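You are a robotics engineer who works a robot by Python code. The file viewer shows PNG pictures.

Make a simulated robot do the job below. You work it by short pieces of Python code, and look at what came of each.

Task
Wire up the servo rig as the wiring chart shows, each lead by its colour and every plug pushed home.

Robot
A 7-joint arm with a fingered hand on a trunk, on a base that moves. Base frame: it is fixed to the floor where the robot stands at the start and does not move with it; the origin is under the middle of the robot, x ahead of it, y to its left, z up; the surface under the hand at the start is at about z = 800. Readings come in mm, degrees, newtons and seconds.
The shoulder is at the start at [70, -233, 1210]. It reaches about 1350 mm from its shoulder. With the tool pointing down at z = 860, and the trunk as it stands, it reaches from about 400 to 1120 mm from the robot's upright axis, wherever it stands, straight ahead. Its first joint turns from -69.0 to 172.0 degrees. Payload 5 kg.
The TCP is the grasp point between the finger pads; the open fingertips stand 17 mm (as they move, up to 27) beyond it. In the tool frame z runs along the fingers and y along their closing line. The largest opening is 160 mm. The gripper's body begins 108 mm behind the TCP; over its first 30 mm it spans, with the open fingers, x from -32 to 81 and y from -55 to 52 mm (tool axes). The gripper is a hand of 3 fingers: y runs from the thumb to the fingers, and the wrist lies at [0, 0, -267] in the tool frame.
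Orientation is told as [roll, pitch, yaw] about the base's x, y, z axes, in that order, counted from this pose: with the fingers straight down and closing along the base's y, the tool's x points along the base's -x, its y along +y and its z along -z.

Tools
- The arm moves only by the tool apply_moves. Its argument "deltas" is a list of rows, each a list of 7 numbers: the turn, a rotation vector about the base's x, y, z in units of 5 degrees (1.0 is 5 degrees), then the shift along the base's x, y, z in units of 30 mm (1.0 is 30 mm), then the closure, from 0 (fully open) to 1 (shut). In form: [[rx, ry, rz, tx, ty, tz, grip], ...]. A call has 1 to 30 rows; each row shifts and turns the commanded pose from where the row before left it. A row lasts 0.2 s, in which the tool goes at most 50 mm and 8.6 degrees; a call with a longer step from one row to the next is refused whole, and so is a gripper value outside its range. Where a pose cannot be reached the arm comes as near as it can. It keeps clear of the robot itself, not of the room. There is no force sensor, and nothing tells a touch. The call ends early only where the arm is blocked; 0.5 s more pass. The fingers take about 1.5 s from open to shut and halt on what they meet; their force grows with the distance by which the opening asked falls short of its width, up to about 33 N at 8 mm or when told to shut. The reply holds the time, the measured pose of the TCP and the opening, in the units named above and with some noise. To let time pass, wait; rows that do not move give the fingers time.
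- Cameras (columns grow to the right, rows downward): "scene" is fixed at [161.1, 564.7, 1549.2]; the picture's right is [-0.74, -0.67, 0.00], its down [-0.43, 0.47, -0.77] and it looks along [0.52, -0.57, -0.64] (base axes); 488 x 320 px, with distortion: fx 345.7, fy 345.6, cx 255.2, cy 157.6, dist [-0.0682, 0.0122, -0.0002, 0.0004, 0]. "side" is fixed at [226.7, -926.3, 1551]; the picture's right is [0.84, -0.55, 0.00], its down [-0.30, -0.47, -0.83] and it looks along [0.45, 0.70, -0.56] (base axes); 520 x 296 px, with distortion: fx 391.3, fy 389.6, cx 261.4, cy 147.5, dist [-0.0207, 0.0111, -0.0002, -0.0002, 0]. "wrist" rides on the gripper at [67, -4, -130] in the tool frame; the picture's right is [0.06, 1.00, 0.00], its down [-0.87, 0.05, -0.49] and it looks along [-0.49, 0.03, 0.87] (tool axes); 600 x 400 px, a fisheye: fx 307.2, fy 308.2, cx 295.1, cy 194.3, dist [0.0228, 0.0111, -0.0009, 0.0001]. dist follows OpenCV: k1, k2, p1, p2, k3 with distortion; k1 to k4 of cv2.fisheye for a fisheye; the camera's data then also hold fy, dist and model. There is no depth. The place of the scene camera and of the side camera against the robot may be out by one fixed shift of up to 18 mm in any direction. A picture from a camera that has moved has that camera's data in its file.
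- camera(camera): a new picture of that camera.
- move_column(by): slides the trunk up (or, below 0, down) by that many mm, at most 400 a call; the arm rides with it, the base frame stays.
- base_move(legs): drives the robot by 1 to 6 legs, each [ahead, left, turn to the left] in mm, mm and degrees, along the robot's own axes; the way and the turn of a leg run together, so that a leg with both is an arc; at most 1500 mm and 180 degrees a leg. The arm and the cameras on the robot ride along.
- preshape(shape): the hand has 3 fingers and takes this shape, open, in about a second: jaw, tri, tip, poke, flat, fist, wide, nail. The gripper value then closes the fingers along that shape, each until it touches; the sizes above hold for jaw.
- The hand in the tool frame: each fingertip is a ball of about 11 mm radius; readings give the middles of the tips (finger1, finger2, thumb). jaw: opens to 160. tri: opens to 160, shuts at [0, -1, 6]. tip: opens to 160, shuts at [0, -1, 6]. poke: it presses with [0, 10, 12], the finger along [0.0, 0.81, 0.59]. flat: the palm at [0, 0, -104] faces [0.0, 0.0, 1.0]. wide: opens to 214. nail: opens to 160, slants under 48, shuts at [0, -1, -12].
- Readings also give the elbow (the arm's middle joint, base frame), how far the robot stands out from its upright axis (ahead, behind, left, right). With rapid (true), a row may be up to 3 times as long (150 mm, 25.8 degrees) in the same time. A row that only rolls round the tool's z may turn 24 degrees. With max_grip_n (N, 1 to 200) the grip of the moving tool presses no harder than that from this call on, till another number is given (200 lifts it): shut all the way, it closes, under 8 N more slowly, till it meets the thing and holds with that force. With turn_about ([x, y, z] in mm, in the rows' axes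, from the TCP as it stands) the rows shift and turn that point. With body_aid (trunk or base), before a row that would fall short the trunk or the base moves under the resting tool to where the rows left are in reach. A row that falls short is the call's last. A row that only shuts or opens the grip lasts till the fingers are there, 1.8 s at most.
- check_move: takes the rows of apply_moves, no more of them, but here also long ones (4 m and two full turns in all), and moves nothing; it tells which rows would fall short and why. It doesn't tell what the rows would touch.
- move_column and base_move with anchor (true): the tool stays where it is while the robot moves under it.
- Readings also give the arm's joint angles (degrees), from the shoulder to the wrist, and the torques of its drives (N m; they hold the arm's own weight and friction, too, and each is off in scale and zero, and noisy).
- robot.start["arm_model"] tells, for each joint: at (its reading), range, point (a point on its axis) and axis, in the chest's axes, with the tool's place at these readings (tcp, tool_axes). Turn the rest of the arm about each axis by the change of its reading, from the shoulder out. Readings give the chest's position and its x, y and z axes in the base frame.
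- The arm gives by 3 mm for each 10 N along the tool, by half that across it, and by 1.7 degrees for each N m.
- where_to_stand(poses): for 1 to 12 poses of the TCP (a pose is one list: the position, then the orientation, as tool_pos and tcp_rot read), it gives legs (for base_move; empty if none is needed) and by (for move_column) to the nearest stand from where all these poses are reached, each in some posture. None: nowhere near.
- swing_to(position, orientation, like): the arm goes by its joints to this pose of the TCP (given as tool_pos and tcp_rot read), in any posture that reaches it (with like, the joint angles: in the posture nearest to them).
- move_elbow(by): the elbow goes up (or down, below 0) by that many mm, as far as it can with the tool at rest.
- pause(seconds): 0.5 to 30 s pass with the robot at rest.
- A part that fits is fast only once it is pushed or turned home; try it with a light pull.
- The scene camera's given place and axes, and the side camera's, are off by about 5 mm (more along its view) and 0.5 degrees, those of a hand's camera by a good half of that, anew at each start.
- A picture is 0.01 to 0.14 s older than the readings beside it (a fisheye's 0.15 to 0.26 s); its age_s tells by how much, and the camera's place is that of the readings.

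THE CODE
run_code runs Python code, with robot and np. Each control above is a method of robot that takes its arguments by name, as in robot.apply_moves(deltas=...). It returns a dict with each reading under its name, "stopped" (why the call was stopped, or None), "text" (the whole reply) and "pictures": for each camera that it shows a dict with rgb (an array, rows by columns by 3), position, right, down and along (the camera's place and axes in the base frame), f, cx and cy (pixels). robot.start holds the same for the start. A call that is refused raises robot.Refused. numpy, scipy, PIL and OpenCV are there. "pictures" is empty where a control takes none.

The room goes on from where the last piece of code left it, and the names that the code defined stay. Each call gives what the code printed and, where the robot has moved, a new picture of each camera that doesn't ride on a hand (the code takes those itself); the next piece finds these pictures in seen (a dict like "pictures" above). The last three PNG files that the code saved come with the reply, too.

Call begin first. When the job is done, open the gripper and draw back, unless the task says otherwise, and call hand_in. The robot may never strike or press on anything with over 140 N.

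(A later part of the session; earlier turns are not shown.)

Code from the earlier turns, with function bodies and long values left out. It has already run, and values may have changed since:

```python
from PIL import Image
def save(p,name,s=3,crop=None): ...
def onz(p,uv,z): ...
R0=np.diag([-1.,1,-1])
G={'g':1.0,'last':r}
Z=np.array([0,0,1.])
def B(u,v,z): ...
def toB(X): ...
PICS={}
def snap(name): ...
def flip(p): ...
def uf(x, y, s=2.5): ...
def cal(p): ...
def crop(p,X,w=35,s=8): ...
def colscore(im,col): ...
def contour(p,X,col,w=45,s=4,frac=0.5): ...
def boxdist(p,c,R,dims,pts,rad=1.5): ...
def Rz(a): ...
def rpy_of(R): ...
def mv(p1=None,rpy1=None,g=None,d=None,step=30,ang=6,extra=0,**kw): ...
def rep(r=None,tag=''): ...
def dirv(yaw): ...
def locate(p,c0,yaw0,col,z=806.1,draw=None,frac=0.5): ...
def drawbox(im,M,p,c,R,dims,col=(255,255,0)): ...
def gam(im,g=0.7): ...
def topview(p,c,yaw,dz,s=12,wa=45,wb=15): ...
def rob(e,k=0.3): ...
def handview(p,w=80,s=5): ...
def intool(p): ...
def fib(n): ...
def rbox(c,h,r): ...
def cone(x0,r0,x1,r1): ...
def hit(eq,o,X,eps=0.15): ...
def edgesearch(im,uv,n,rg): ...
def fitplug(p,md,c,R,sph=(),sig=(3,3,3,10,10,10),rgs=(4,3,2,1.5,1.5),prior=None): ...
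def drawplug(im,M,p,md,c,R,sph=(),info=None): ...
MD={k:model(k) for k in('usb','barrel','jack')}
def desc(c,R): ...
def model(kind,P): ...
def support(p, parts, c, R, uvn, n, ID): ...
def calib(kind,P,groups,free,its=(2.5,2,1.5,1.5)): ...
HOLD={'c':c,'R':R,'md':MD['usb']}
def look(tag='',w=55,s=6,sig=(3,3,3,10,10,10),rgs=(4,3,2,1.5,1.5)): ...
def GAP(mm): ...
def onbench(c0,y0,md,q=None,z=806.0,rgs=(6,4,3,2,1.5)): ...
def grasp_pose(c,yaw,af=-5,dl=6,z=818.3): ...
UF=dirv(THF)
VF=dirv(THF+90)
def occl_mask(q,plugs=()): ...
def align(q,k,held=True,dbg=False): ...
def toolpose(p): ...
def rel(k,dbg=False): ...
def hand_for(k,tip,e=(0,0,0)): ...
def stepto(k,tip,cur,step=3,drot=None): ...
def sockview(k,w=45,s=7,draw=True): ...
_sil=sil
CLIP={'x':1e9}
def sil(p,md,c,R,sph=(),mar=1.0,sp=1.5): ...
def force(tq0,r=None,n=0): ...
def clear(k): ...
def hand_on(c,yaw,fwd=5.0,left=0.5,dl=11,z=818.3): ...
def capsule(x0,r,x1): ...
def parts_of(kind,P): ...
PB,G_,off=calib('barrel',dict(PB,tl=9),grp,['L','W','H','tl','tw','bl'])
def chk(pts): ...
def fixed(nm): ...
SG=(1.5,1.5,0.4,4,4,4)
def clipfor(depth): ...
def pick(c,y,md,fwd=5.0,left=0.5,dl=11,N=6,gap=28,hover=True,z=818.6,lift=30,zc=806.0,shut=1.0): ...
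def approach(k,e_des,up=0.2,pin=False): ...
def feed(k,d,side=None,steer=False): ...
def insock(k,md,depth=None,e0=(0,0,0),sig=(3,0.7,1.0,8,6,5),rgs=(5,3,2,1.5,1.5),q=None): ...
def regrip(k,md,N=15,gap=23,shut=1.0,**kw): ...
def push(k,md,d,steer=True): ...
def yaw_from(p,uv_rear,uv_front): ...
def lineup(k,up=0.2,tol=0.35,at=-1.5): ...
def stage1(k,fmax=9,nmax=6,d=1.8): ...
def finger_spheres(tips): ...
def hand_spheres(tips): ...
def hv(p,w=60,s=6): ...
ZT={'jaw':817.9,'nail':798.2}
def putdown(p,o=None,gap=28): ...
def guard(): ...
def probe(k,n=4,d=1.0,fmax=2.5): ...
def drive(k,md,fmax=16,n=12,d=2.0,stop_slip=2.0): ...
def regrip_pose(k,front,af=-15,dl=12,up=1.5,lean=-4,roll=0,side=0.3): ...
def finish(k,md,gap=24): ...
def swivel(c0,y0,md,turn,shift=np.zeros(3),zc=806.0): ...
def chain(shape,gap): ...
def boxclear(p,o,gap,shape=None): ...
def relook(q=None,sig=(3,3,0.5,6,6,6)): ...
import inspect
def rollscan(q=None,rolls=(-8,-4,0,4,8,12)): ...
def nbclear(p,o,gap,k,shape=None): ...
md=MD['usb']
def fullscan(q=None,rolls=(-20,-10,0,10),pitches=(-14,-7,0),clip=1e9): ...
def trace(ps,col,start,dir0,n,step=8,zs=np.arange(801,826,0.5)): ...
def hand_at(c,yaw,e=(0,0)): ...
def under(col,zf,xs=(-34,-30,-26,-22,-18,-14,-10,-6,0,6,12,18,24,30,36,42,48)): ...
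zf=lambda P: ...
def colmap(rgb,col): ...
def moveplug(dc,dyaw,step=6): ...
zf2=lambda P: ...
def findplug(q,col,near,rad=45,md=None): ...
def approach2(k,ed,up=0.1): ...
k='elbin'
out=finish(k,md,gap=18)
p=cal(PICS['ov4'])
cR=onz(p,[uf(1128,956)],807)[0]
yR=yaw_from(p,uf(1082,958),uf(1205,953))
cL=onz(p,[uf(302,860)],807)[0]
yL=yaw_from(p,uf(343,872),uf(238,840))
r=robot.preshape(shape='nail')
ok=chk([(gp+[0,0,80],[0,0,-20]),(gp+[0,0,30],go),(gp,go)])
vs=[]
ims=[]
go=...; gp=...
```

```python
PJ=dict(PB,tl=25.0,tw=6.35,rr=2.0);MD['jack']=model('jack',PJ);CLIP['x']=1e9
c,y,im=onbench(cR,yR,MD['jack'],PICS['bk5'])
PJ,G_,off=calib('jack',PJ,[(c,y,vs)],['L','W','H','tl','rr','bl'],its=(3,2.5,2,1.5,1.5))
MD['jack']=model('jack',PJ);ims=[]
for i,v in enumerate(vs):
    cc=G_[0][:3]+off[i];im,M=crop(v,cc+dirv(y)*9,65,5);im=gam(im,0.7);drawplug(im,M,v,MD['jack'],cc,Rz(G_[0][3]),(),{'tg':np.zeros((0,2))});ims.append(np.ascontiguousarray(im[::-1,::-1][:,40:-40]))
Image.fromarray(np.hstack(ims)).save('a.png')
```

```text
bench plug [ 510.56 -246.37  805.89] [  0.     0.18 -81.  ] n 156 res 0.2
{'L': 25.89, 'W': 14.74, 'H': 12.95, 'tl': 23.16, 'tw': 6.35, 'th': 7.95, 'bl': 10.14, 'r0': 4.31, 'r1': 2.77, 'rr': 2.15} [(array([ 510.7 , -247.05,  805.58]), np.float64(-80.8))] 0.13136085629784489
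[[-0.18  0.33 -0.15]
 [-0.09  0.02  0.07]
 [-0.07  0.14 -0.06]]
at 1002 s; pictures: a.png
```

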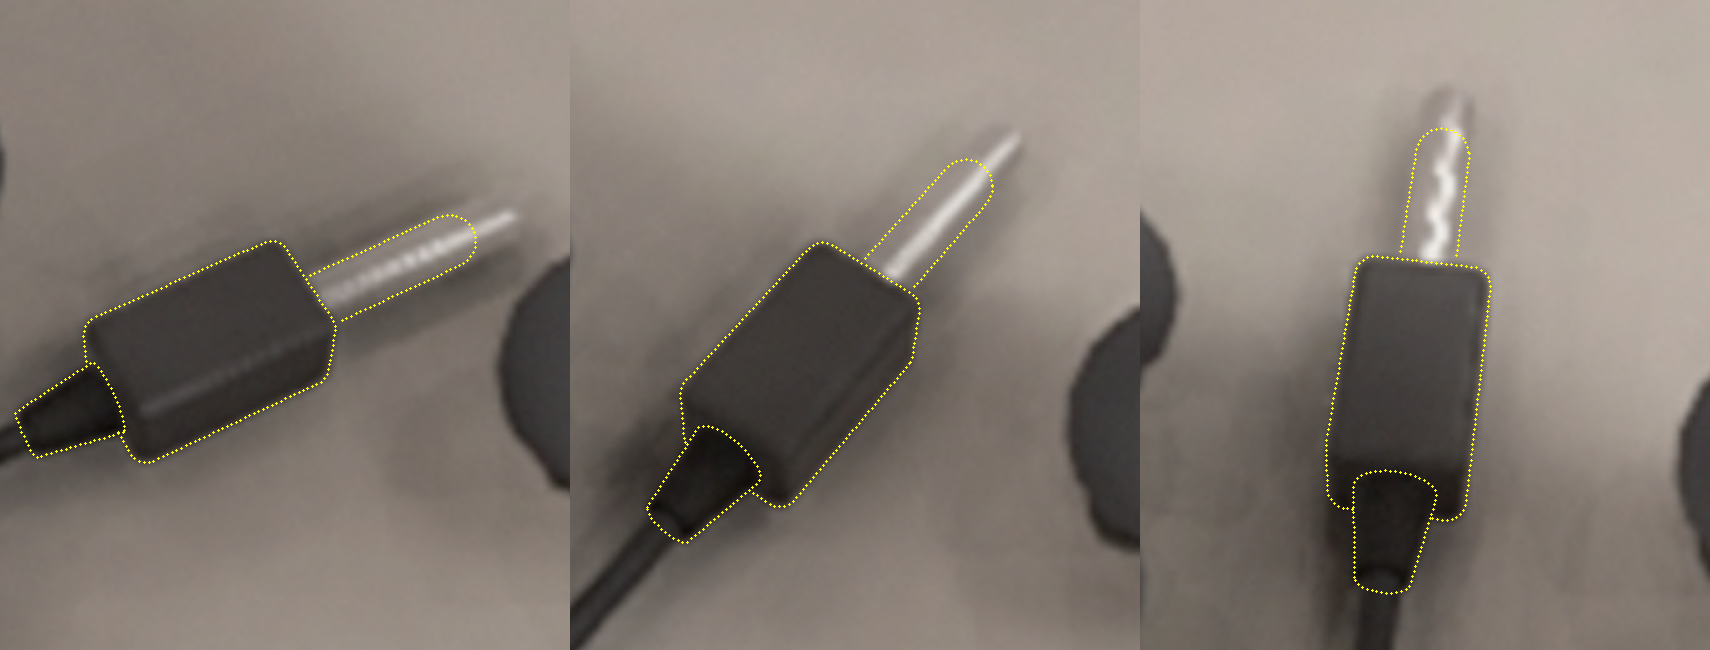

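```python
PJ['tl']=30.0;MD['jack']=md=model('jack',PJ);ims=[]
for i,v in enumerate(vs):
    cc=G_[0][:3]+off[i];im,M=crop(v,cc+dirv(y)*12,65,5);im=gam(im,0.7);drawplug(im,M,v,MD['jack'],cc,Rz(G_[0][3]),(),{'tg':np.zeros((0,2))});ims.append(np.ascontiguousarray(im[::-1,::-1][:,40:-40]))
Image.fromarray(np.hstack(ims)).save('b.png')
HOLD['gap0']=None
out=pick(c,y,md,fwd=12.0,left=-2.5,dl=13,N=8,z=ZT['nail'],shut=GAP(3.5),gap=26,zc=805.8,lift=16)
HOLD['gap0']=G['last']['finger_gap']
Image.fromarray(np.hstack(out)).save('a.png')
```

```text
bench plug [ 511.38 -247.43  805.69] [  0.69   0.19 -80.8 ] n 165 res 0.23
bench plug [ 510.97 -247.4   805.71] [  0.44  -0.11 -80.75] n 186 res 0.2
bench plug [ 511.47 -245.75  805.7 ] [  0.51  -0.11 -80.87] n 182 res 0.19
before closing fwd,left,up [11.79 -2.27  6.94] rpy [  0.03   0.11 -12.9 ] z 798.7
closed t 1008.3 fwd,left,up [12.37 -1.98  6.97] rpy [ -1.35  -0.57 -12.14] n 124 res 0.16 gap 9.2 [[14.5, 12.7, -11.7], [-15.8, 13.8, -12.2], [0.6, -16.9, -14.2]]
lifted t 1011.4 fwd,left,up [12.77 -2.01  6.48] rpy [ -1.91  -0.55 -12.06] n 140 res 0.18 gap 9.2 [[14.5, 12.7, -11.7], [-15.8, 13.8, -12.2], [0.6, -16.9, -14.2]]
at 1011 s; pictures: scene, side, b.png, a.png
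```

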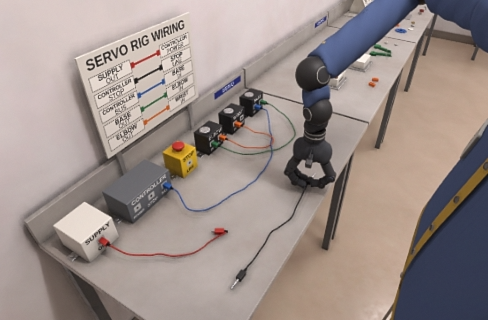

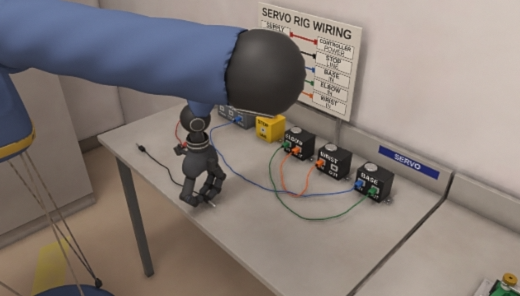

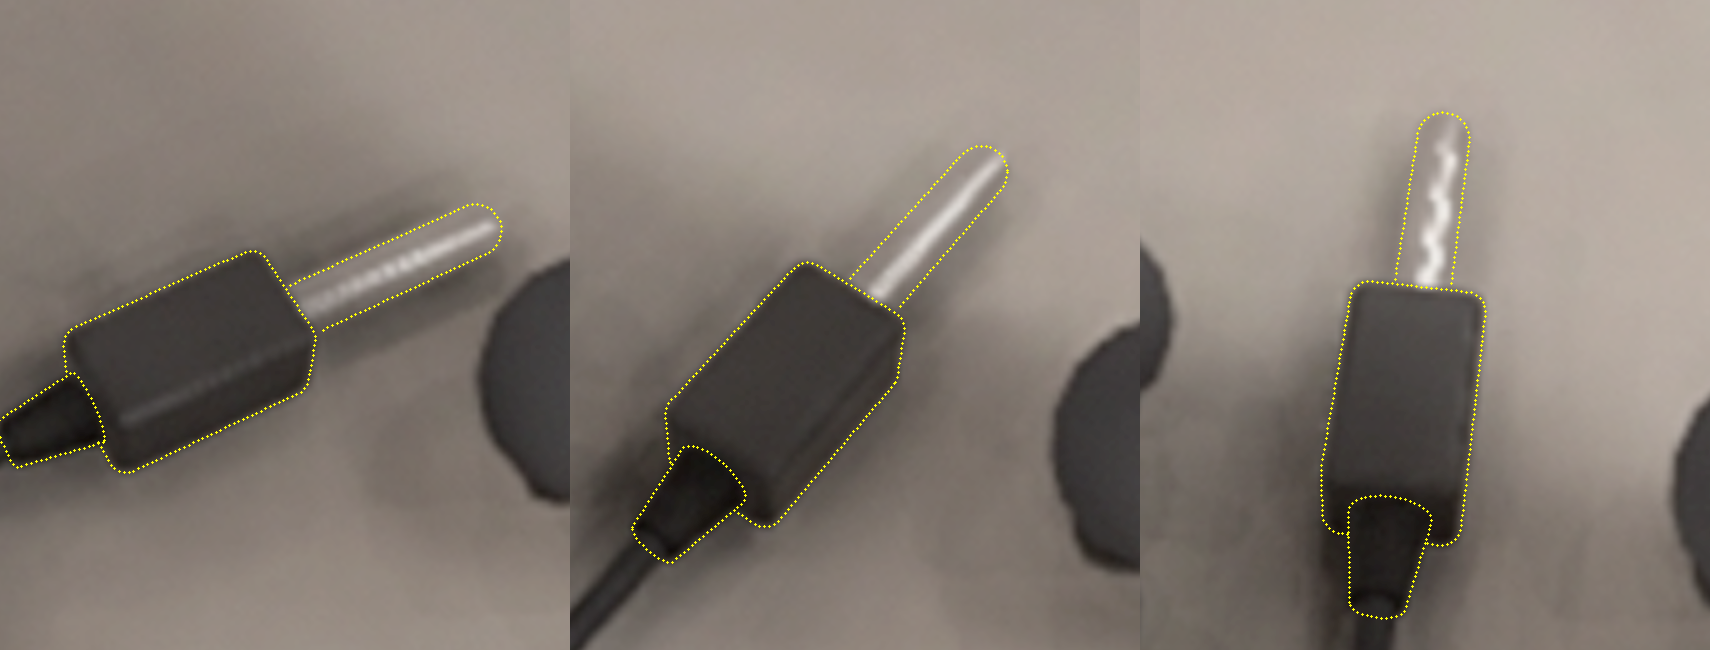

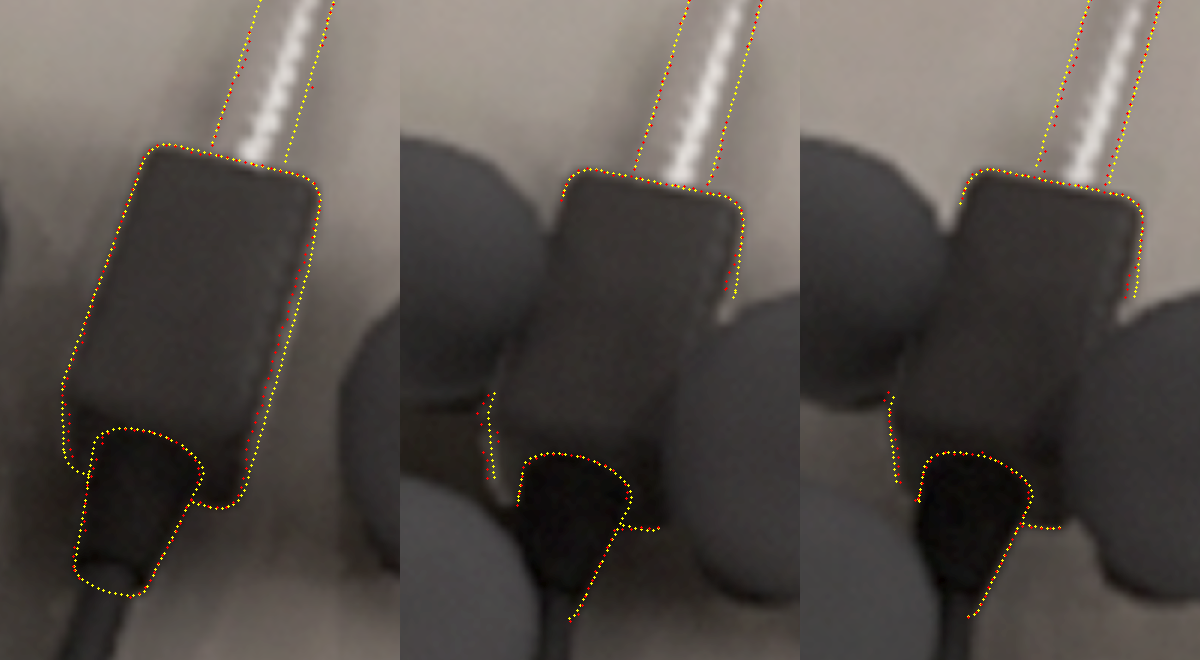

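```python
def hv(p,w=60,s=6): return crop(intool(p),HOLD['c']*[1,0,1]+[-2 if HOLD['md']['kind']!='jack' else -10,0,0],w,s)
out=[]
path=[(B(540,-235,822),[0,0,-35]),(B(610,-180,826),[0,0,0]),(B(740,-115,835),[0,0,23])]
if chk(path):
    for p_,o_ in path:
        mv(p_,o_,step=15,ang=7);out.append(look(sig=SG));guard()
Image.fromarray(np.hstack(out)).save('a.png');save(flip(G['q']),'c.png',2)
for dep in (0,25,30):
    t,o=hand_for('line',[dep,0,0],[0,-0.5,0]);print(dep,toB(t),o,boxclear(t,o,9))
```

```text
every row is in reach
 t 1013.3 fwd,left,up [12.69 -1.98  6.43] rpy [ -2.05  -0.54 -12.01] n 133 res 0.2 gap 9.2 [[14.5, 12.7, -11.7], [-15.8, 13.8, -12.2], [0.6, -16.9, -14.2]]
 t 1015.5 fwd,left,up [12.81 -1.96  6.18] rpy [ -2.13  -3.3  -12.38] n 125 res 0.17 gap 9.2 [[14.5, 12.7, -11.7], [-15.8, 13.8, -12.2], [0.6, -16.9, -14.2]]
 t 1018.5 fwd,left,up [12.79 -1.9   6.42] rpy [ -1.13  -0.55 -11.79] n 122 res 0.14 gap 9.2 [[14.5, 12.7, -11.7], [-15.8, 13.8, -12.2], [0.6, -16.9, -14.2]]
0 [ 815.93 -110.54  834.7 ] [ 1.12 -0.18 22.92] 31.9
25 [ 840.93 -110.59  834.7 ] [ 1.12 -0.18 22.92] 7.7
30 [ 845.93 -110.6   834.7 ] [ 1.12 -0.18 22.92] 2.7
at 1018 s; pictures: scene, side, a.png, c.png
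```

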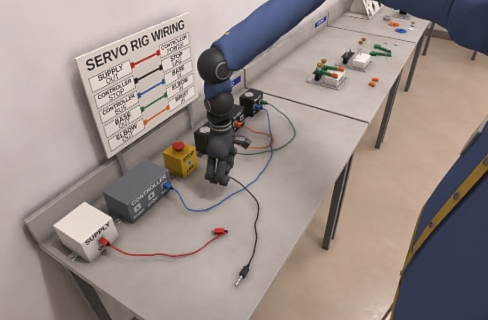

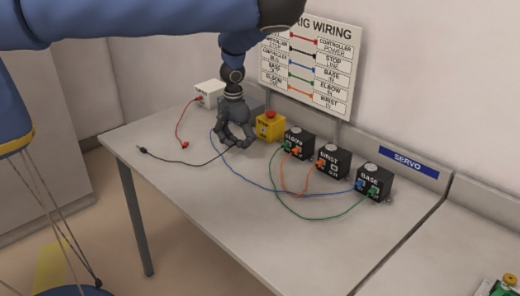

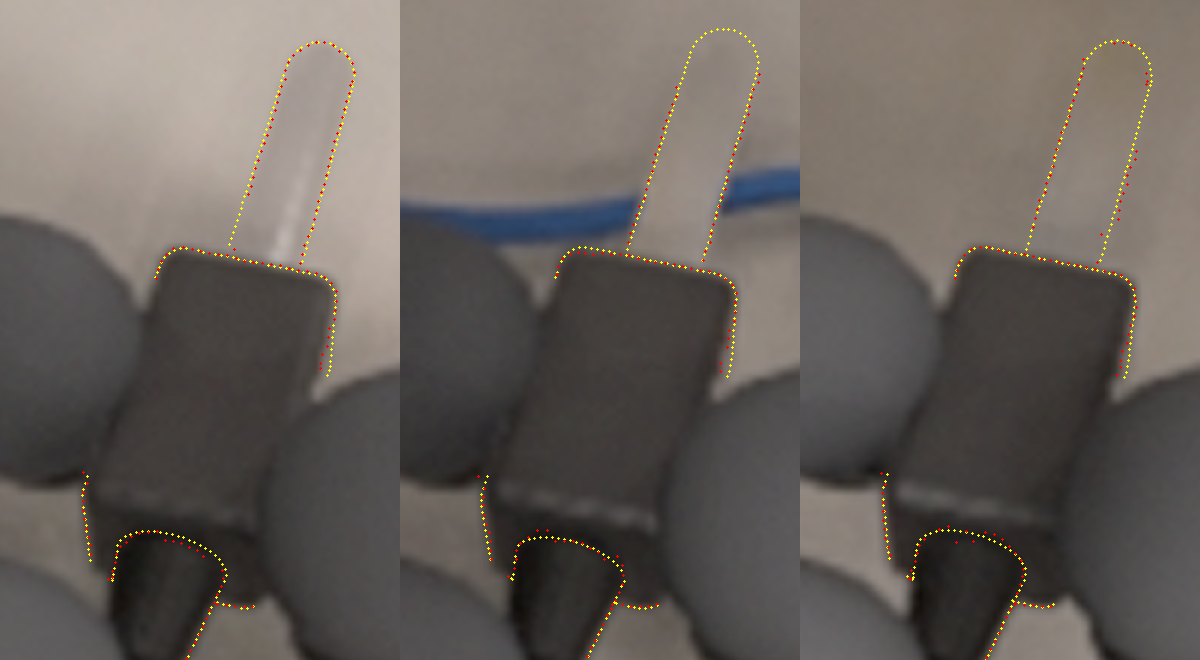

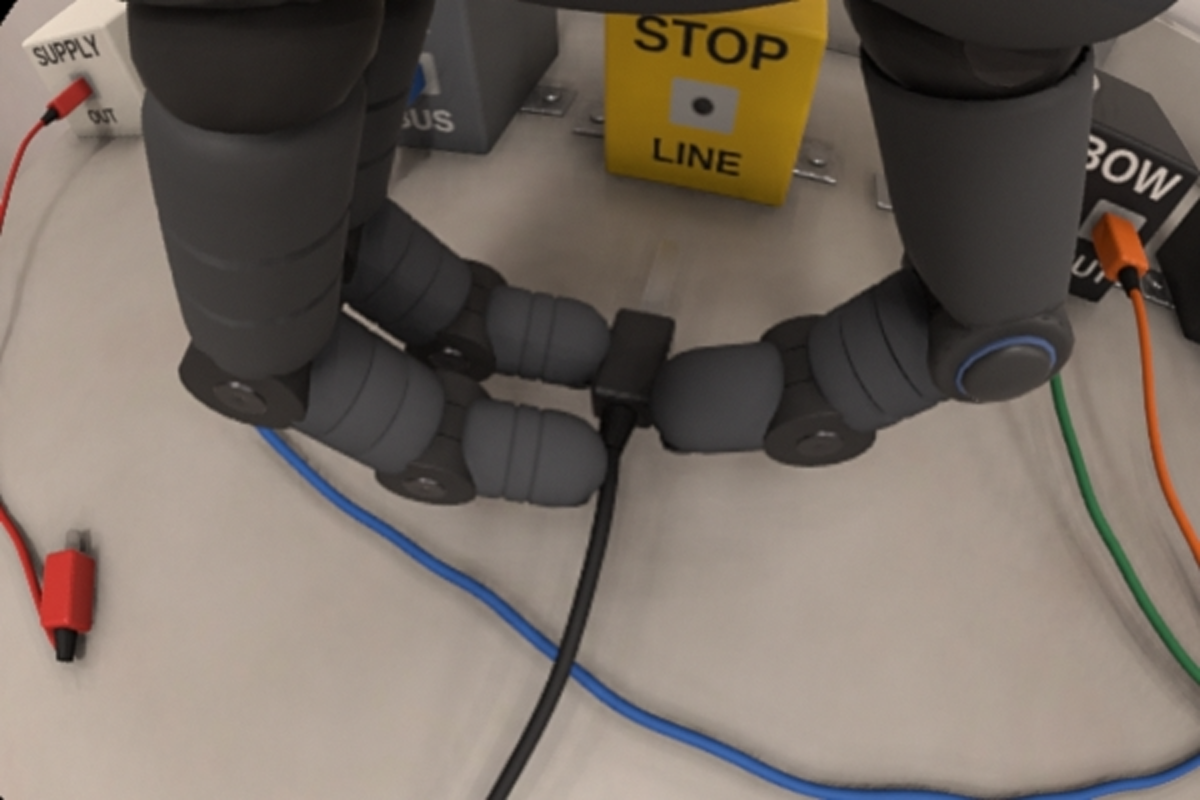

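```python
k='line'
out=approach2(k,[-1,-0.5,0],up=0.0)
Image.fromarray(np.hstack(out)).save('a.png');print(*desc(*G['H0']))
```

```text
t 1020.3 fwd,left,up [12.62 -1.97  6.63] rpy [ -1.81  -0.57 -11.94] n 140 res 0.16 gap 9.2 [[14.5, 12.7, -11.7], [-15.8, 13.8, -12.2], [0.6, -16.9, -14.2]]
 t 1021.7 fwd,left,up [12.6  -1.95  6.65] rpy [ -1.82  -0.15 -11.85] n 137 res 0.17 gap 9.2 [[14.5, 12.7, -11.7], [-15.8, 13.8, -12.2], [0.6, -16.9, -14.2]]
   tip(fwd,left,up) [-14.28   0.67   1.31] rpy [-1.36 -0.18  0.41] | hand-cmd [-1.24  0.25  1.51] al [-0.12 -0.28 -0.35] 0.13 40491 tq [45.71, 2.79, 19.16, -2.83, 0.87, 0.52, -0.79]
 t 1023.0 fwd,left,up [12.71 -1.7   6.63] rpy [ -0.97   0.32 -10.8 ] n 80 res 0.16 gap 9.2 [[14.5, 12.7, -11.7], [-15.8, 13.8, -12.2], [0.6, -16.9, -14.2]]
   tip(fwd,left,up) [-1.91  0.65 -0.63] rpy [-0.11 -0.14  0.91] | hand-cmd [-0.38  0.17  1.02] al [-0.8   0.53 -0.19] 0.15 36603 tq [46.36, 2.83, 18.76, -3.87, 0.87, 0.46, -0.87]
 t 1024.0 fwd,left,up [12.72 -1.7   6.66] rpy [ -0.39   0.72 -10.74] n 84 res 0.14 gap 9.2 [[14.5, 12.7, -11.7], [-15.8, 13.8, -12.2], [0.6, -16.9, -14.2]]
   tip(fwd,left,up) [-2.3   0.18 -0.5 ] rpy [0.47 0.26 0.97] | hand-cmd [-0.99  0.3   0.8 ] al [-0.4   0.97 -0.29] 0.15 36842 tq [46.76, 1.82, 19.48, -3.68, 0.75, 0.55, -0.84]
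fwd,left,up [12.6  -1.95  6.65] rpy [ -1.82  -0.15 -11.85]
at 1024 s; pictures: scene, side, a.png
```

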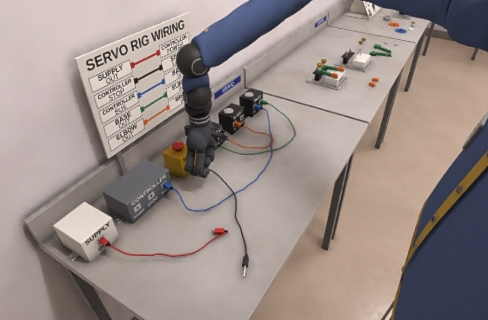

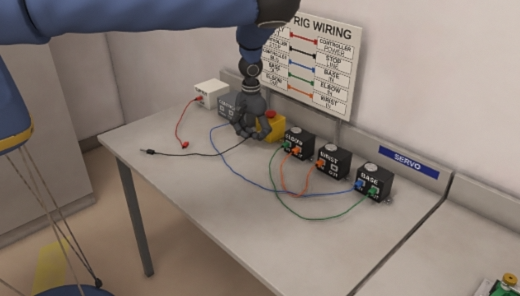

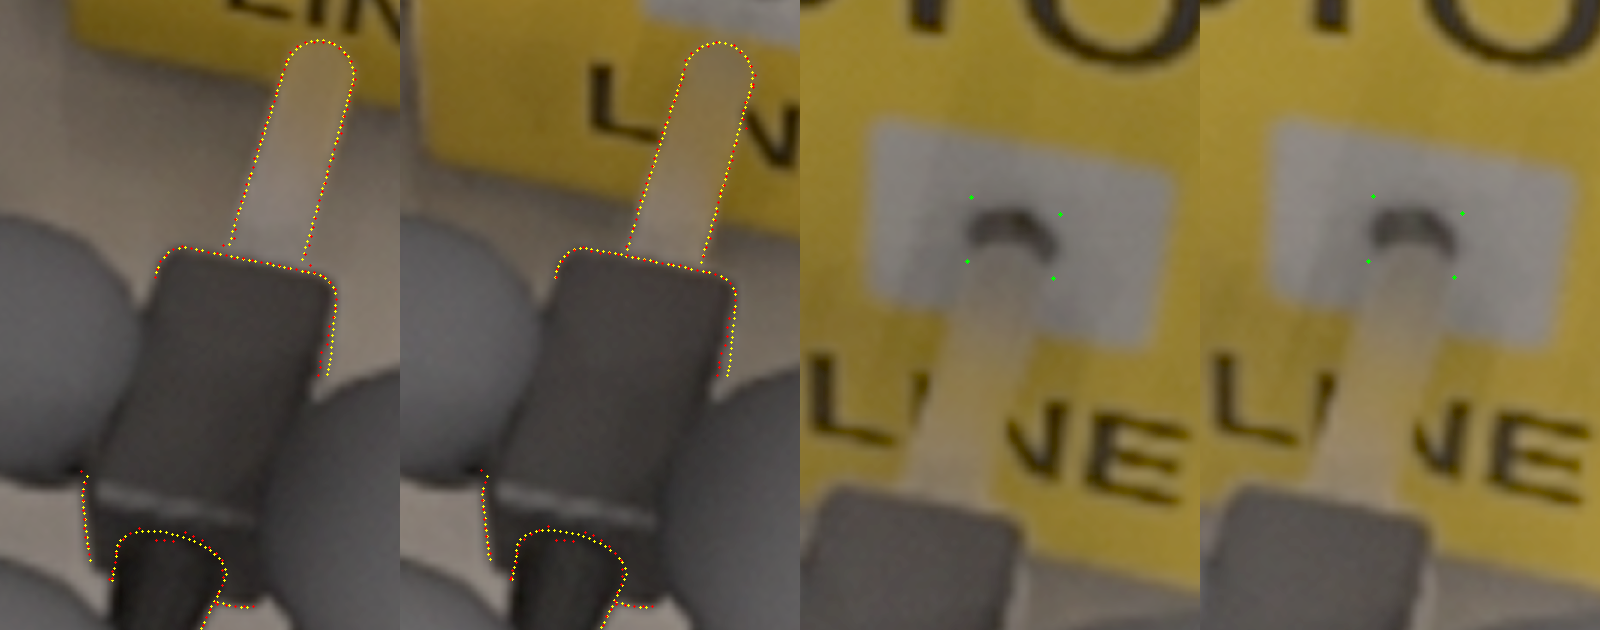

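```python
def clipfor(md,depth): return 13.2 if md['kind']!='jack' else 13.2+max(0,md['P']['tl']-max(depth,0)-7)
src=inspect.getsource(insock).replace("CLIP['x']=13.2","CLIP['x']=clipfor(md,depth)");exec(src);SRC={'insock':src}
src=inspect.getsource(feed).replace("CLIP['x']=13.2","CLIP['x']=clipfor(HOLD['md'],tip[0]+d)");exec(src);SRC['feed']=src
HOLD['c'],HOLD['R']=G['H0'][0].copy(),G['H0'][1].copy();tip,e=rel(k);G['tip']=tip;G['e']=e
out=[feed(k,2.5,side=np.clip(-tip[1:]*0.7,-1,1))];guard()
for i in range(3):
    if G['F'][0]>3: break
    out.append(feed(k,2.0));guard()
Image.fromarray(np.hstack(out)).save('a.png')
```

```text
tip(fwd,left,up) [-2.36 -0.93  0.13] rpy [-0.96 -0.59 -0.15] | hand-cmd [-0.98  0.3   0.79] al [-0.39  0.97 -0.29] 0.15 36729 tq [46.76, 1.82, 19.48, -3.68, 0.75, 0.55, -0.84]
 t 1025.7 fwd,left,up [12.56 -1.94  6.76] rpy [ -2.53   0.73 -11.13] n 114 res 0.14 gap 9.0 [[14.5, 12.7, -11.7], [-15.8, 13.8, -12.2], [0.6, -16.9, -14.2]]
   tip(fwd,left,up) [ 0.58  0.09 -1.02] rpy [-1.76  0.24  0.54] | hand-cmd [-0.5   0.15  0.25] al [-0.08 -0.22 -0.39] 0.16 35336 tq [46.52, 2.05, 19.35, -3.7, 0.8, 0.51, -0.92]
   F [-0.05  0.03  0.17] finger,thumb [-42.42 -52.29]
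 t 1028.6 fwd,left,up [12.38 -1.9   6.82] rpy [ -3.72   2.24 -10.84] n 108 res 0.14 gap 9.0 [[14.5, 12.7, -11.7], [-15.8, 13.8, -12.2], [0.6, -16.9, -14.2]]
   tip(fwd,left,up) [ 2.42  0.6  -2.28] rpy [-2.89  1.81  0.88] | hand-cmd [-0.45  0.4   0.11] al [-0.18 -0.66  0.52] 0.16 34820 tq [46.68, 2.65, 19.23, -3.35, 0.78, 0.57, -0.77]
   F [-0.28  0.05  0.41] finger,thumb [-40.37 -50.22]
 t 1029.7 fwd,left,up [12.45 -1.91  6.9 ] rpy [ -2.77   0.9  -11.07] n 108 res 0.15 gap 9.0 [[14.5, 12.7, -11.7], [-15.8, 13.8, -12.2], [0.6, -16.9, -14.2]]
   tip(fwd,left,up) [ 5.24  0.2  -1.24] rpy [-1.97  0.39  0.59] | hand-cmd [ 0.28  0.22 -0.01] al [-0.38  0.19 -0.32] 0.15 32019 tq [47.19, 3.62, 19.43, -4.57, 0.9, 0.59, -0.82]
   F [0.02 0.14 0.8 ] finger,thumb [-37.64 -47.52]
 t 1031.0 fwd,left,up [12.42 -1.93  6.99] rpy [ -3.25   1.83 -11.03] n 100 res 0.15 gap 9.0 [[14.5, 12.7, -11.7], [-15.8, 13.8, -12.2], [0.6, -16.9, -14.2]]
   tip(fwd,left,up) [ 7.1   0.34 -1.7 ] rpy [-2.41  1.34  0.64] | hand-cmd [0.18 0.35 0.16] al [-0.01  0.72  0.21] 0.16 31223 tq [47.05, 2.91, 18.96, -3.87, 0.84, 0.5, -0.73]
   F [ 0.08 -0.03  0.29] finger,thumb [-35.74 -45.62]
at 1031 s; pictures: scene, side, a.png
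```

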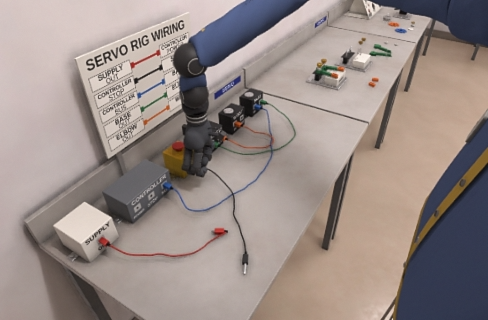

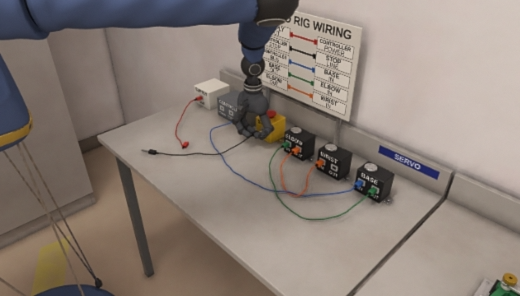

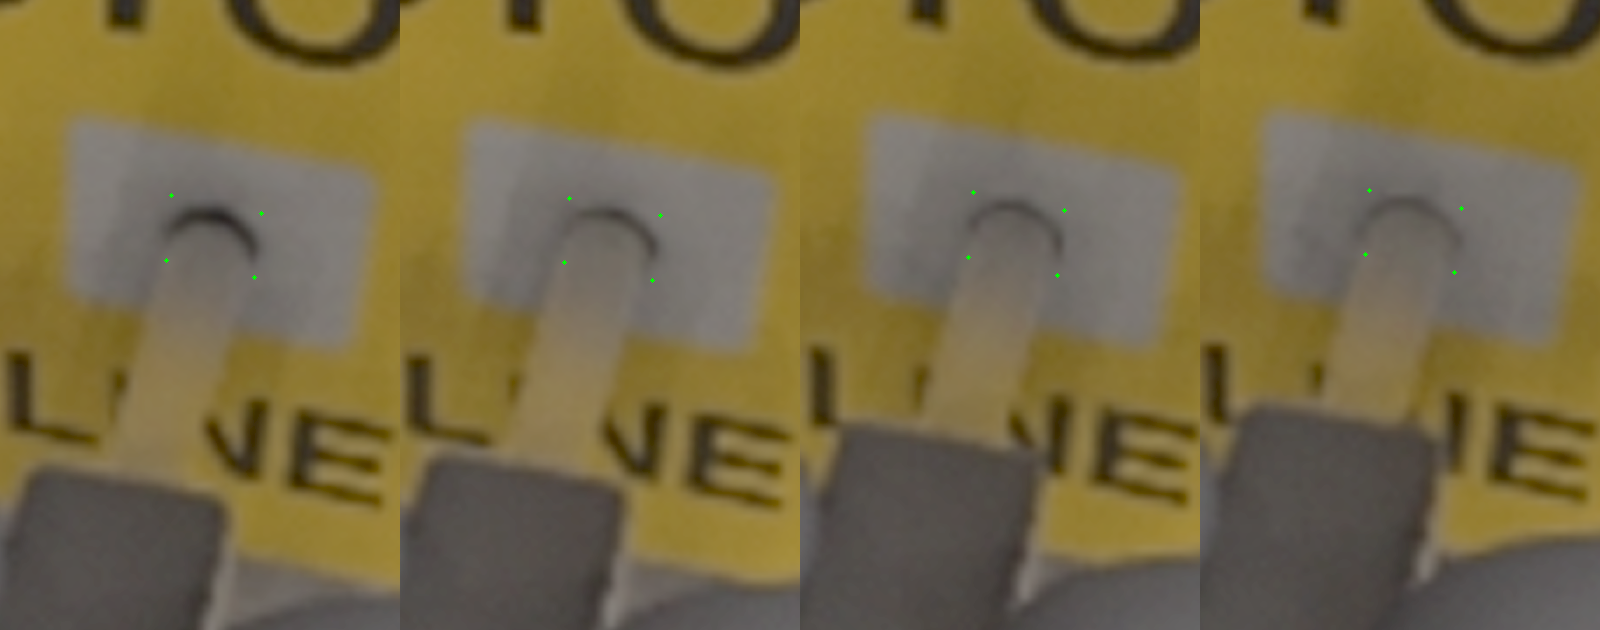

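```python
G['depth']=7.0;G['e']=np.array([-2,0,0.]);out=[insock(k,md,7.0,G['e'])]
def push(k,md,d,steer=True):
    e=G['e'];side=np.clip([e[2]*0.35,-e[1]*0.25],-0.8,0.8)*steer
    f=0.4 if G.get('F',[5])[0]>4 or md['kind']!='jack' else 0.85
    mv(d=UF*d+VF*side[0]+Z*side[1],step=2);return insock(k,md,min(G['depth']+max(d,0)*f,md['P']['tl']),G['e'])
out+=drive(k,md,fmax=7,stop_slip=1.8,d=2.5)[-3:]
Image.fromarray(np.hstack(out)).save('a.png')
```

```text
in line depth 2.70 front -27.30 [ 0.01 -0.29] rpy [0.31 8.18 1.32] n 93 res 0.27 h-c [0.24 0.41 0.12] gap 9.0 F [-0.6  0.4  1.8] tips [[-35.7, 15.9, 4.7], [-45.6, -17.5, 6.1]]
in line depth 2.08 front -27.92 [ 0.06 -0.25] rpy [0.34 9.   1.49] n 100 res 0.25 h-c [0.2  0.4  0.15] gap 9.0 F [0.2 0.3 0.3] tips [[-35.7, 15.9, 4.7], [-45.6, -17.5, 6.2]]
in line depth 4.03 front -25.97 [-0.03 -0.27] rpy [1.2  7.74 0.98] n 98 res 0.28 h-c [-0.91  0.16  0.19] gap 9.0 F [0.1 0.  0.3] tips [[-34.3, 16.2, 4.0], [-44.2, -17.2, 5.4]]
in line depth 7.52 front -22.48 [-0.06 -0.24] rpy [2.58 6.22 0.87] n 102 res 0.25 h-c [-0.57 -0.11  0.11] gap 9.0 F [2.9 0.6 0.1] tips [[-31.5, 16.3, 3.1], [-41.4, -17.1, 4.5]]
in line depth 7.78 front -22.22 [-0.04 -0.26] rpy [2.29 6.26 0.22] n 95 res 0.25 h-c [-2.01  0.18  0.08] gap 8.6 F [ 6.2  1.5 -1.4] tips [[-30.4, 16.9, 2.3], [-40.3, -16.5, 3.7]]
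in line depth 8.11 front -21.89 [-0.08 -0.22] rpy [-1.29  6.87  0.17] n 93 res 0.21 h-c [-3.    0.28  0.38] gap 8.9 F [ 8.3  0.8 -0.3] tips [[-28.9, 17.0, 1.8], [-38.8, -16.4, 3.2]]
stop: slip 1.3 home 0
at 1037 s; pictures: scene, side, a.png
```

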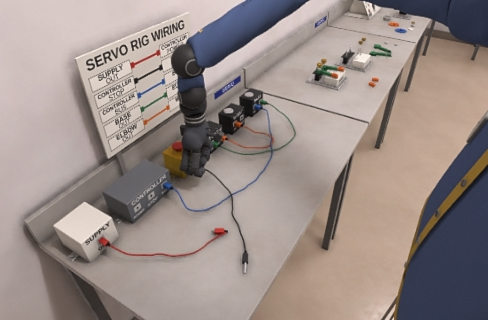

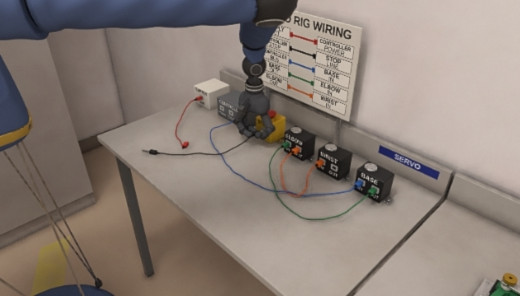

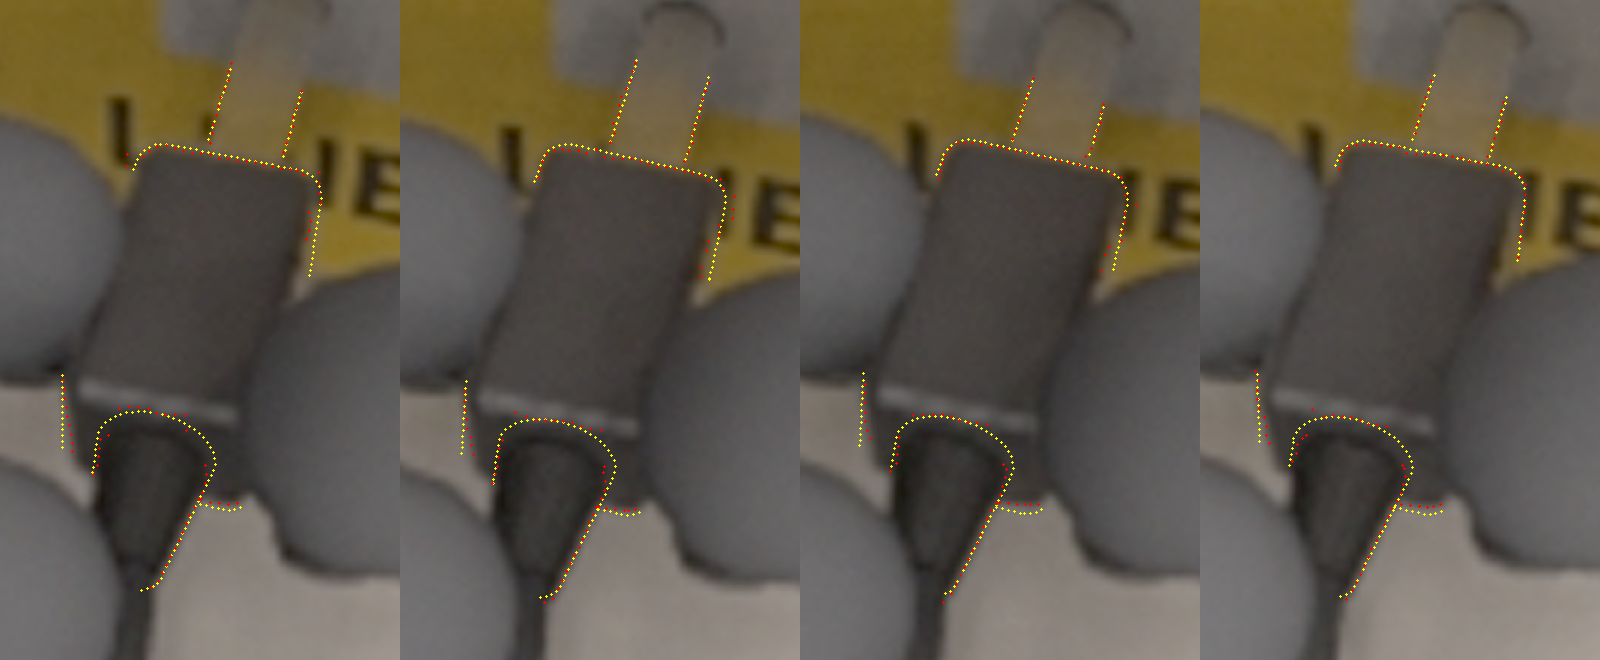

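```python
mv(d=Z*3.0-UF*1.5,step=2)
print(SRC['insock'])
```

```text
    sph=[(t+Rt@a,b) for a,b in finger_spheres(q['tips'])];CLIP['x']=clipfor(md,depth)
    im_=p['rgb'].astype(np.float32);x=np.r_[depth,0,0,e0];x0=x.copy()
at 1037 s; pictures: scene, side
```

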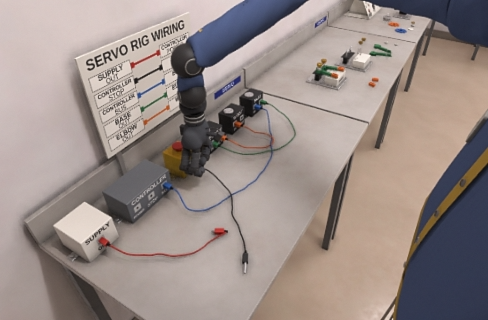

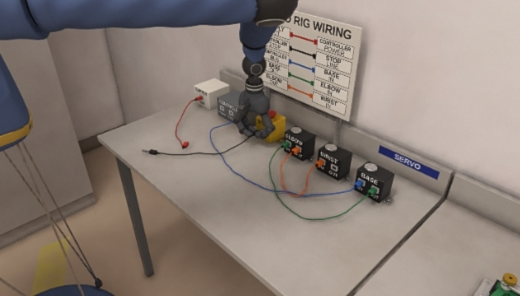

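```python
def sil(p,md,c,R,sph=(),mar=1.0,sp=1.5):
    X,n,ID=_sil(p,md,c,R,sph,mar,sp);m=X[:,0]<CLIP['x']
    if md.get('kind')=='jack': m&=~((X[:,0]<-12.5)&(X[:,0]>-16)&(np.hypot(X[:,1],X[:,2])<4.6))
    return X[m],n[m],ID[m]
s=SRC['insock']
s=s.replace("R=RS@Rrpy(x[3:]);return SK[k]+VF*x[1]+Z*x[2]-R[:,0]*(md['tip']-x[0]),R","R=RS@Rrpy(x[3:]);return SK[k]+VF*x[1]+Z*x[2]-R[:,0]*(md['tip']-x[0]),R")
s=s.replace("return np.r_[rob(e,0.2*rg+0.1)*w/0.5,(x-x0)/[4,0.25,0.2,sig[3],sig[4],sig[5]]]",
"""if md['kind']=='jack':
                up=(R0@Rt.T@(c-t))[2];pr=[(up-G['upp'])/0.12 if G.get('upp') is not None else x[4]/0.25]
            else: pr=[0]
            return np.r_[rob(e,0.2*rg+0.1)*w/0.5,(x-x0)[:4]/[4,0.25,0.2,sig[3]],np.hypot((x[4]-x0[4])/sig[4],pr[0]),(x[5]-x0[5])/sig[5]]""")
s=s.replace("(x-x0)[:4]/[4,0.25,0.2,sig[3]],np.hypot((x[4]-x0[4])/sig[4],pr[0])","(x-x0)[:4]/[4,0.25,0.2 if md['kind']!='jack' else 0.1,sig[3]],((x[4]-x0[4])/sig[4] if md['kind']!='jack' else pr[0])")
exec(s);SRC['insock']=s;G['upp']=6.7
out=[insock(k,md,12,(-2,0,0))];print(*desc(HOLD['c'],HOLD['R']));out.append(sockview(k))
Image.fromarray(np.hstack([o[:630] for o in out])).save('a.png')
```

```text
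in line depth 13.77 front -16.23 [ 0.03 -0.01] rpy [-4.98 -3.09 -1.46] n 74 res 0.12 h-c [-1.24  0.36 -0.22] gap 8.9 F [1.4 0.4 2.9] tips [[-28.6, 17.1, 4.1], [-38.5, -16.3, 5.6]]
fwd,left,up [11.97 -2.19  6.7 ] rpy [ -5.79  -2.7  -13.04]
at 1038 s; pictures: scene, side, a.png
```

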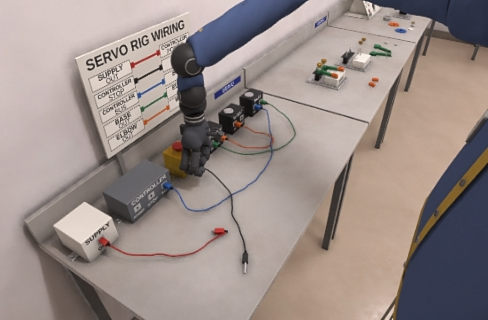

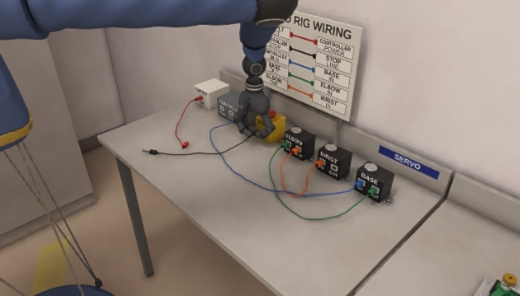

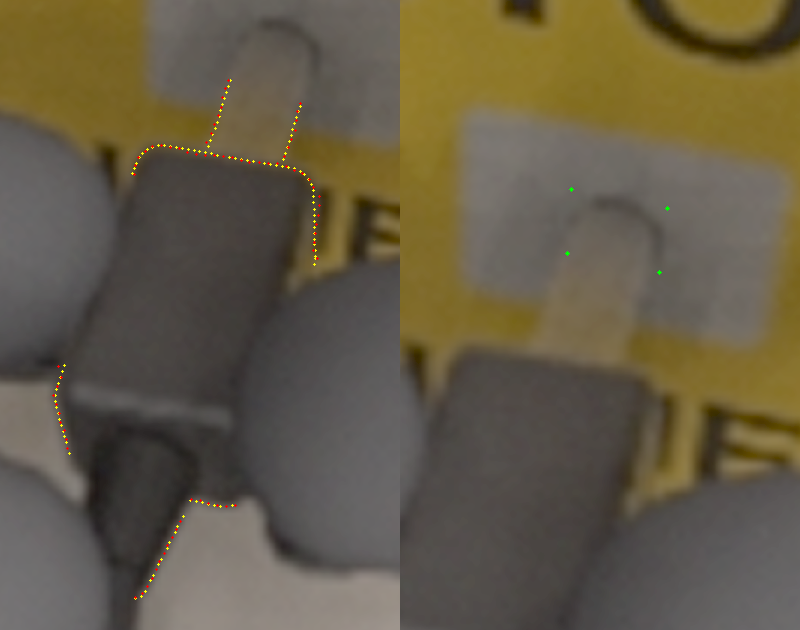

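```python
out=drive(k,md,fmax=8,stop_slip=2.0,d=2.5)
Image.fromarray(np.hstack(out)).save('a.png');print(*desc(HOLD['c'],HOLD['R']))
```

```text
in line depth 13.78 front -16.22 [-0.01 -0.  ] rpy [-5.58 -2.67 -1.43] n 69 res 0.13 h-c [-1.22  0.34 -0.  ] gap 8.9 F [2.4 0.4 1.8] tips [[-28.6, 17.1, 4.4], [-38.5, -16.3, 5.8]]
in line depth 16.11 front -13.89 [ 0.04 -0.01] rpy [-5.95 -2.32 -1.12] n 64 res 0.10 h-c [-1.31  0.65 -0.4 ] gap 8.8 F [2.9 0.2 2.3] tips [[-26.2, 16.9, 4.6], [-36.1, -16.5, 6.1]]
in line depth 18.32 front -11.68 [ 0.03 -0.01] rpy [-7.02 -2.62 -1.19] n 58 res 0.14 h-c [-1.56  1.05 -1.01] gap 8.8 F [4.1 0.6 0.5] tips [[-24.0, 16.9, 4.6], [-33.8, -16.5, 6.1]]
in line depth 18.48 front -11.52 [-0.04 -0.  ] rpy [-6.82 -0.21 -0.4 ] n 54 res 0.13 h-c [-3.38  1.   -0.61] gap 8.6 F [7.3 0.5 2.9] tips [[-24.1, 16.9, 4.6], [-33.1, -17.0, 7.1]]
in line depth 19.17 front -10.83 [0.09 0.01] rpy [-6.43  0.1   0.66] n 52 res 0.16 h-c [-3.64  0.81 -0.52] gap 8.6 F [ 9.1 -0.1  3.2] tips [[-21.8, 16.0, 5.9], [-30.9, -17.3, 7.3]]
stop: slip 2.2 home 0
fwd,left,up [ 9.78 -1.7   6.7 ] rpy [ -7.22   0.52 -11.04]
at 1043 s; pictures: scene, side, a.png
```

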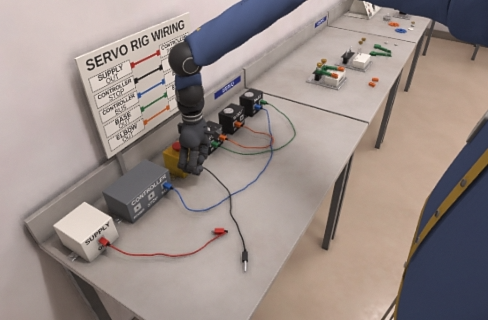

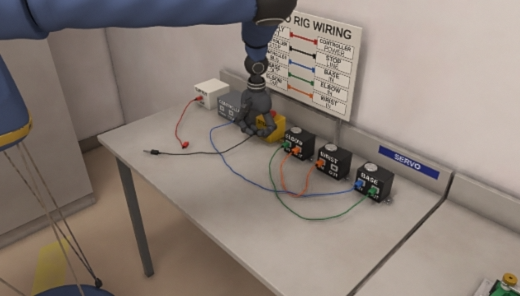

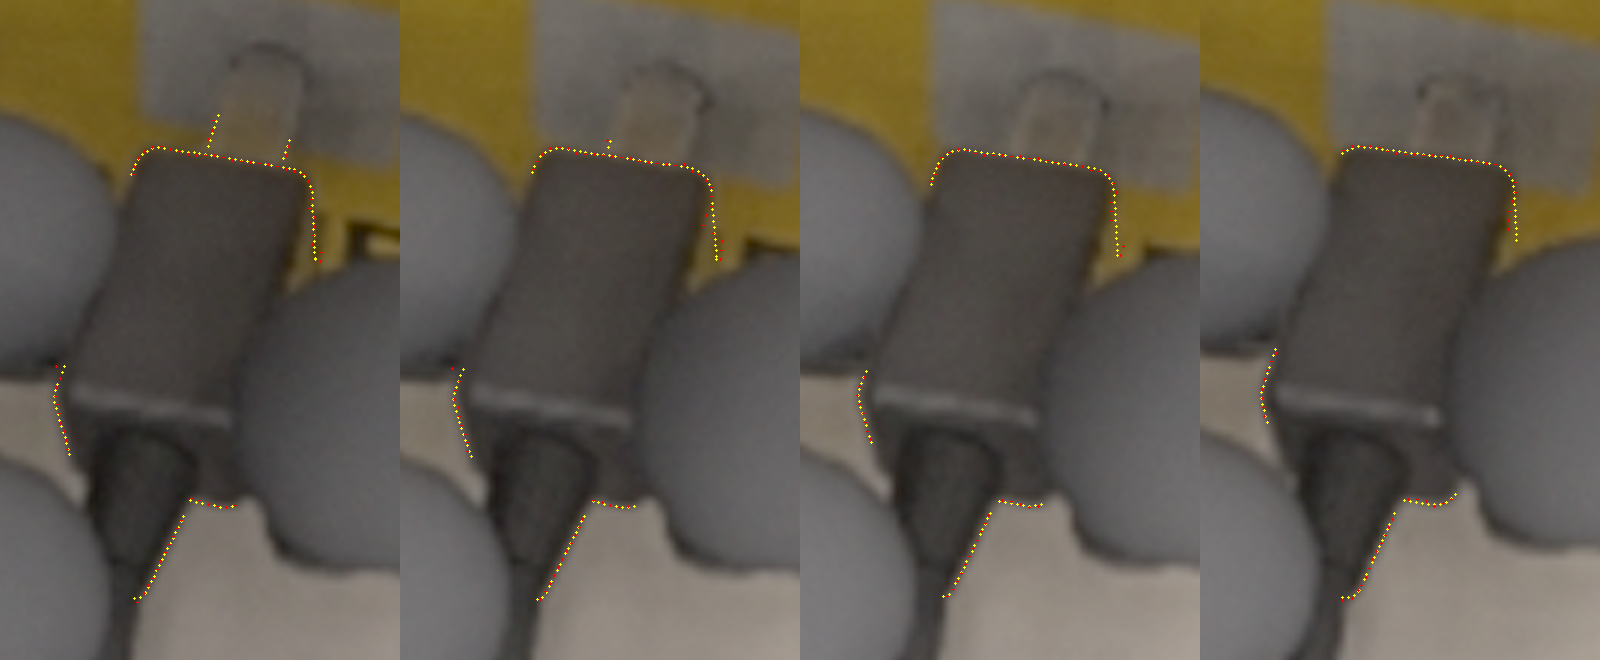

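```python
mv(d=-UF*2.3-Z*0.5);G['upp']=None
out=regrip(k,md,N=15,af=-15.5,up=1.2,side=0.8)[1:]
print(boxclear(G['t']+UF*11,rpy_of(G['Rt']@R0),5))
out+=drive(k,md,fmax=20,stop_slip=3,d=2.0,n=14)[-2:]
Image.fromarray(np.hstack(out)).save('a.png')
```

```text
in line depth 19.02 front -10.98 [-0.2   0.01] rpy [-7.75 -0.02 -0.04] n 127 res 0.12 h-c [0.2  0.93 0.77] gap 21.8 F [-0.5 -0.1  0.9] tips [[-22.1, 24.6, 6.6], [-26.7, -23.3, 7.1]]
in line depth 19.20 front -10.80 [-0.13 -0.03] rpy [-7.   -0.02  0.14] n 121 res 0.13 h-c [ 0.4  -0.18  0.01] gap 21.8 F [-0.1  0.   0.2] tips [[-28.2, 25.0, 0.1], [-32.4, -23.0, 1.3]]
in line depth 19.19 front -10.81 [-0.13 -0.04] rpy [-7.2  -0.03  0.15] n 121 res 0.13 h-c [ 0.2  -0.41 -0.23] gap 21.8 F [0.1 0.1 0.6] tips [[-28.4, 25.9, 0.6], [-32.6, -22.1, 1.8]]
in line depth 18.58 front -11.42 [-0.46 -0.04] rpy [-9.02 -0.01  0.6 ] n 59 res 0.19 h-c [-0.   -0.11  0.12] gap 3.5 F [ 2.  -0.3 -0.7] tips [[-26.5, 15.0, 1.3], [-35.0, -16.9, 1.6]]
4.0
in line depth 18.64 front -11.36 [-0.46 -0.03] rpy [-10.06  -0.01   0.54] n 59 res 0.20 h-c [ 0.05 -0.03  0.05] gap 3.2 F [ 1.8 -0.3 -0.6] tips [[-26.5, 15.0, 1.2], [-35.0, -16.9, 1.6]]
in line depth 18.84 front -11.16 [-0.25 -0.04] rpy [-8.76 -0.02  0.4 ] n 56 res 0.21 h-c [-1.76  0.1   0.24] gap 3.2 F [ 3.9  0.7 -0.7] tips [[-26.3, 15.4, 1.4], [-34.8, -16.5, 1.8]]
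in line depth 18.94 front -11.06 [-0.14 -0.05] rpy [-6.99 -0.02  0.54] n 57 res 0.19 h-c [-3.57 -0.06  0.33] gap 3.2 F [ 8.3  0.2 -0.9] tips [[-26.1, 15.3, 1.5], [-34.6, -16.6, 1.9]]
in line depth 21.02 front -8.98 [-0.   -0.04] rpy [-9.2  -0.   -0.07] n 60 res 0.24 h-c [-3.1   0.35 -0.42] gap 3.2 F [ 8.1  0.7 -0.5] tips [[-23.6, 15.9, 0.7], [-32.1, -16.0, 1.1]]
in line depth 23.58 front -6.42 [ 0.01 -0.05] rpy [-6.93  0.01  0.15] n 61 res 0.21 h-c [-2.7   0.23 -0.16] gap 3.2 F [ 8.4  0.7 -1.7] tips [[-21.2, 15.8, 1.0], [-29.7, -16.1, 1.4]]
in line depth 25.83 front -4.17 [-0.13 -0.04] rpy [-7.34  0.01  0.18] n 59 res 0.17 h-c [-2.48 -0.01  0.22] gap 3.0 F [ 8.   0.9 -1.6] tips [[-18.7, 15.2, -0.5], [-27.5, -16.3, 1.8]]
in line depth 26.94 front -3.06 [-0.19 -0.05] rpy [-8.31  0.02  0.47] n 61 res 0.25 h-c [-3.08 -0.25 -0.44] gap 3.1 F [ 8.6 -0.1 -1.7] tips [[-17.3, 15.1, -1.2], [-26.1, -16.5, 1.1]]
in line depth 28.86 front -1.14 [-0.12 -0.02] rpy [-7.62  0.01  0.05] n 60 res 0.12 h-c [-3.72 -0.18  0.28] gap 3.1 F [ 8.4  0.9 -0.7] tips [[-15.9, 15.3, -0.4], [-24.7, -16.2, 1.8]]
in line depth 29.85 front -0.15 [-0.04 -0.03] rpy [-6.92  0.   -0.48] n 60 res 0.17 h-c [-4.21  0.25 -0.07] gap 3.1 F [12.2  2.9 -2. ] tips [[-14.3, 15.9, -0.4], [-23.2, -15.8, 1.4]]
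in line depth 29.85 front -0.15 [-0.02 -0.03] rpy [-6.94  0.01 -0.37] n 60 res 0.15 h-c [-6.1   0.4  -0.09] gap 3.1 F [16.7  2.5 -2.7] tips [[-14.3, 15.4, 0.6], [-23.1, -15.8, 1.4]]
in line depth 29.86 front -0.14 [-0.07 -0.04] rpy [-7.39  0.02 -0.17] n 59 res 0.19 h-c [-7.66  0.21 -0.35] gap 3.2 F [23.7  1.5 -3. ] tips [[-13.8, 15.1, 0.3], [-22.9, -16.2, 1.8]]
stop: slip 1.1 home 3
at 1063 s; pictures: scene, side, a.png
```

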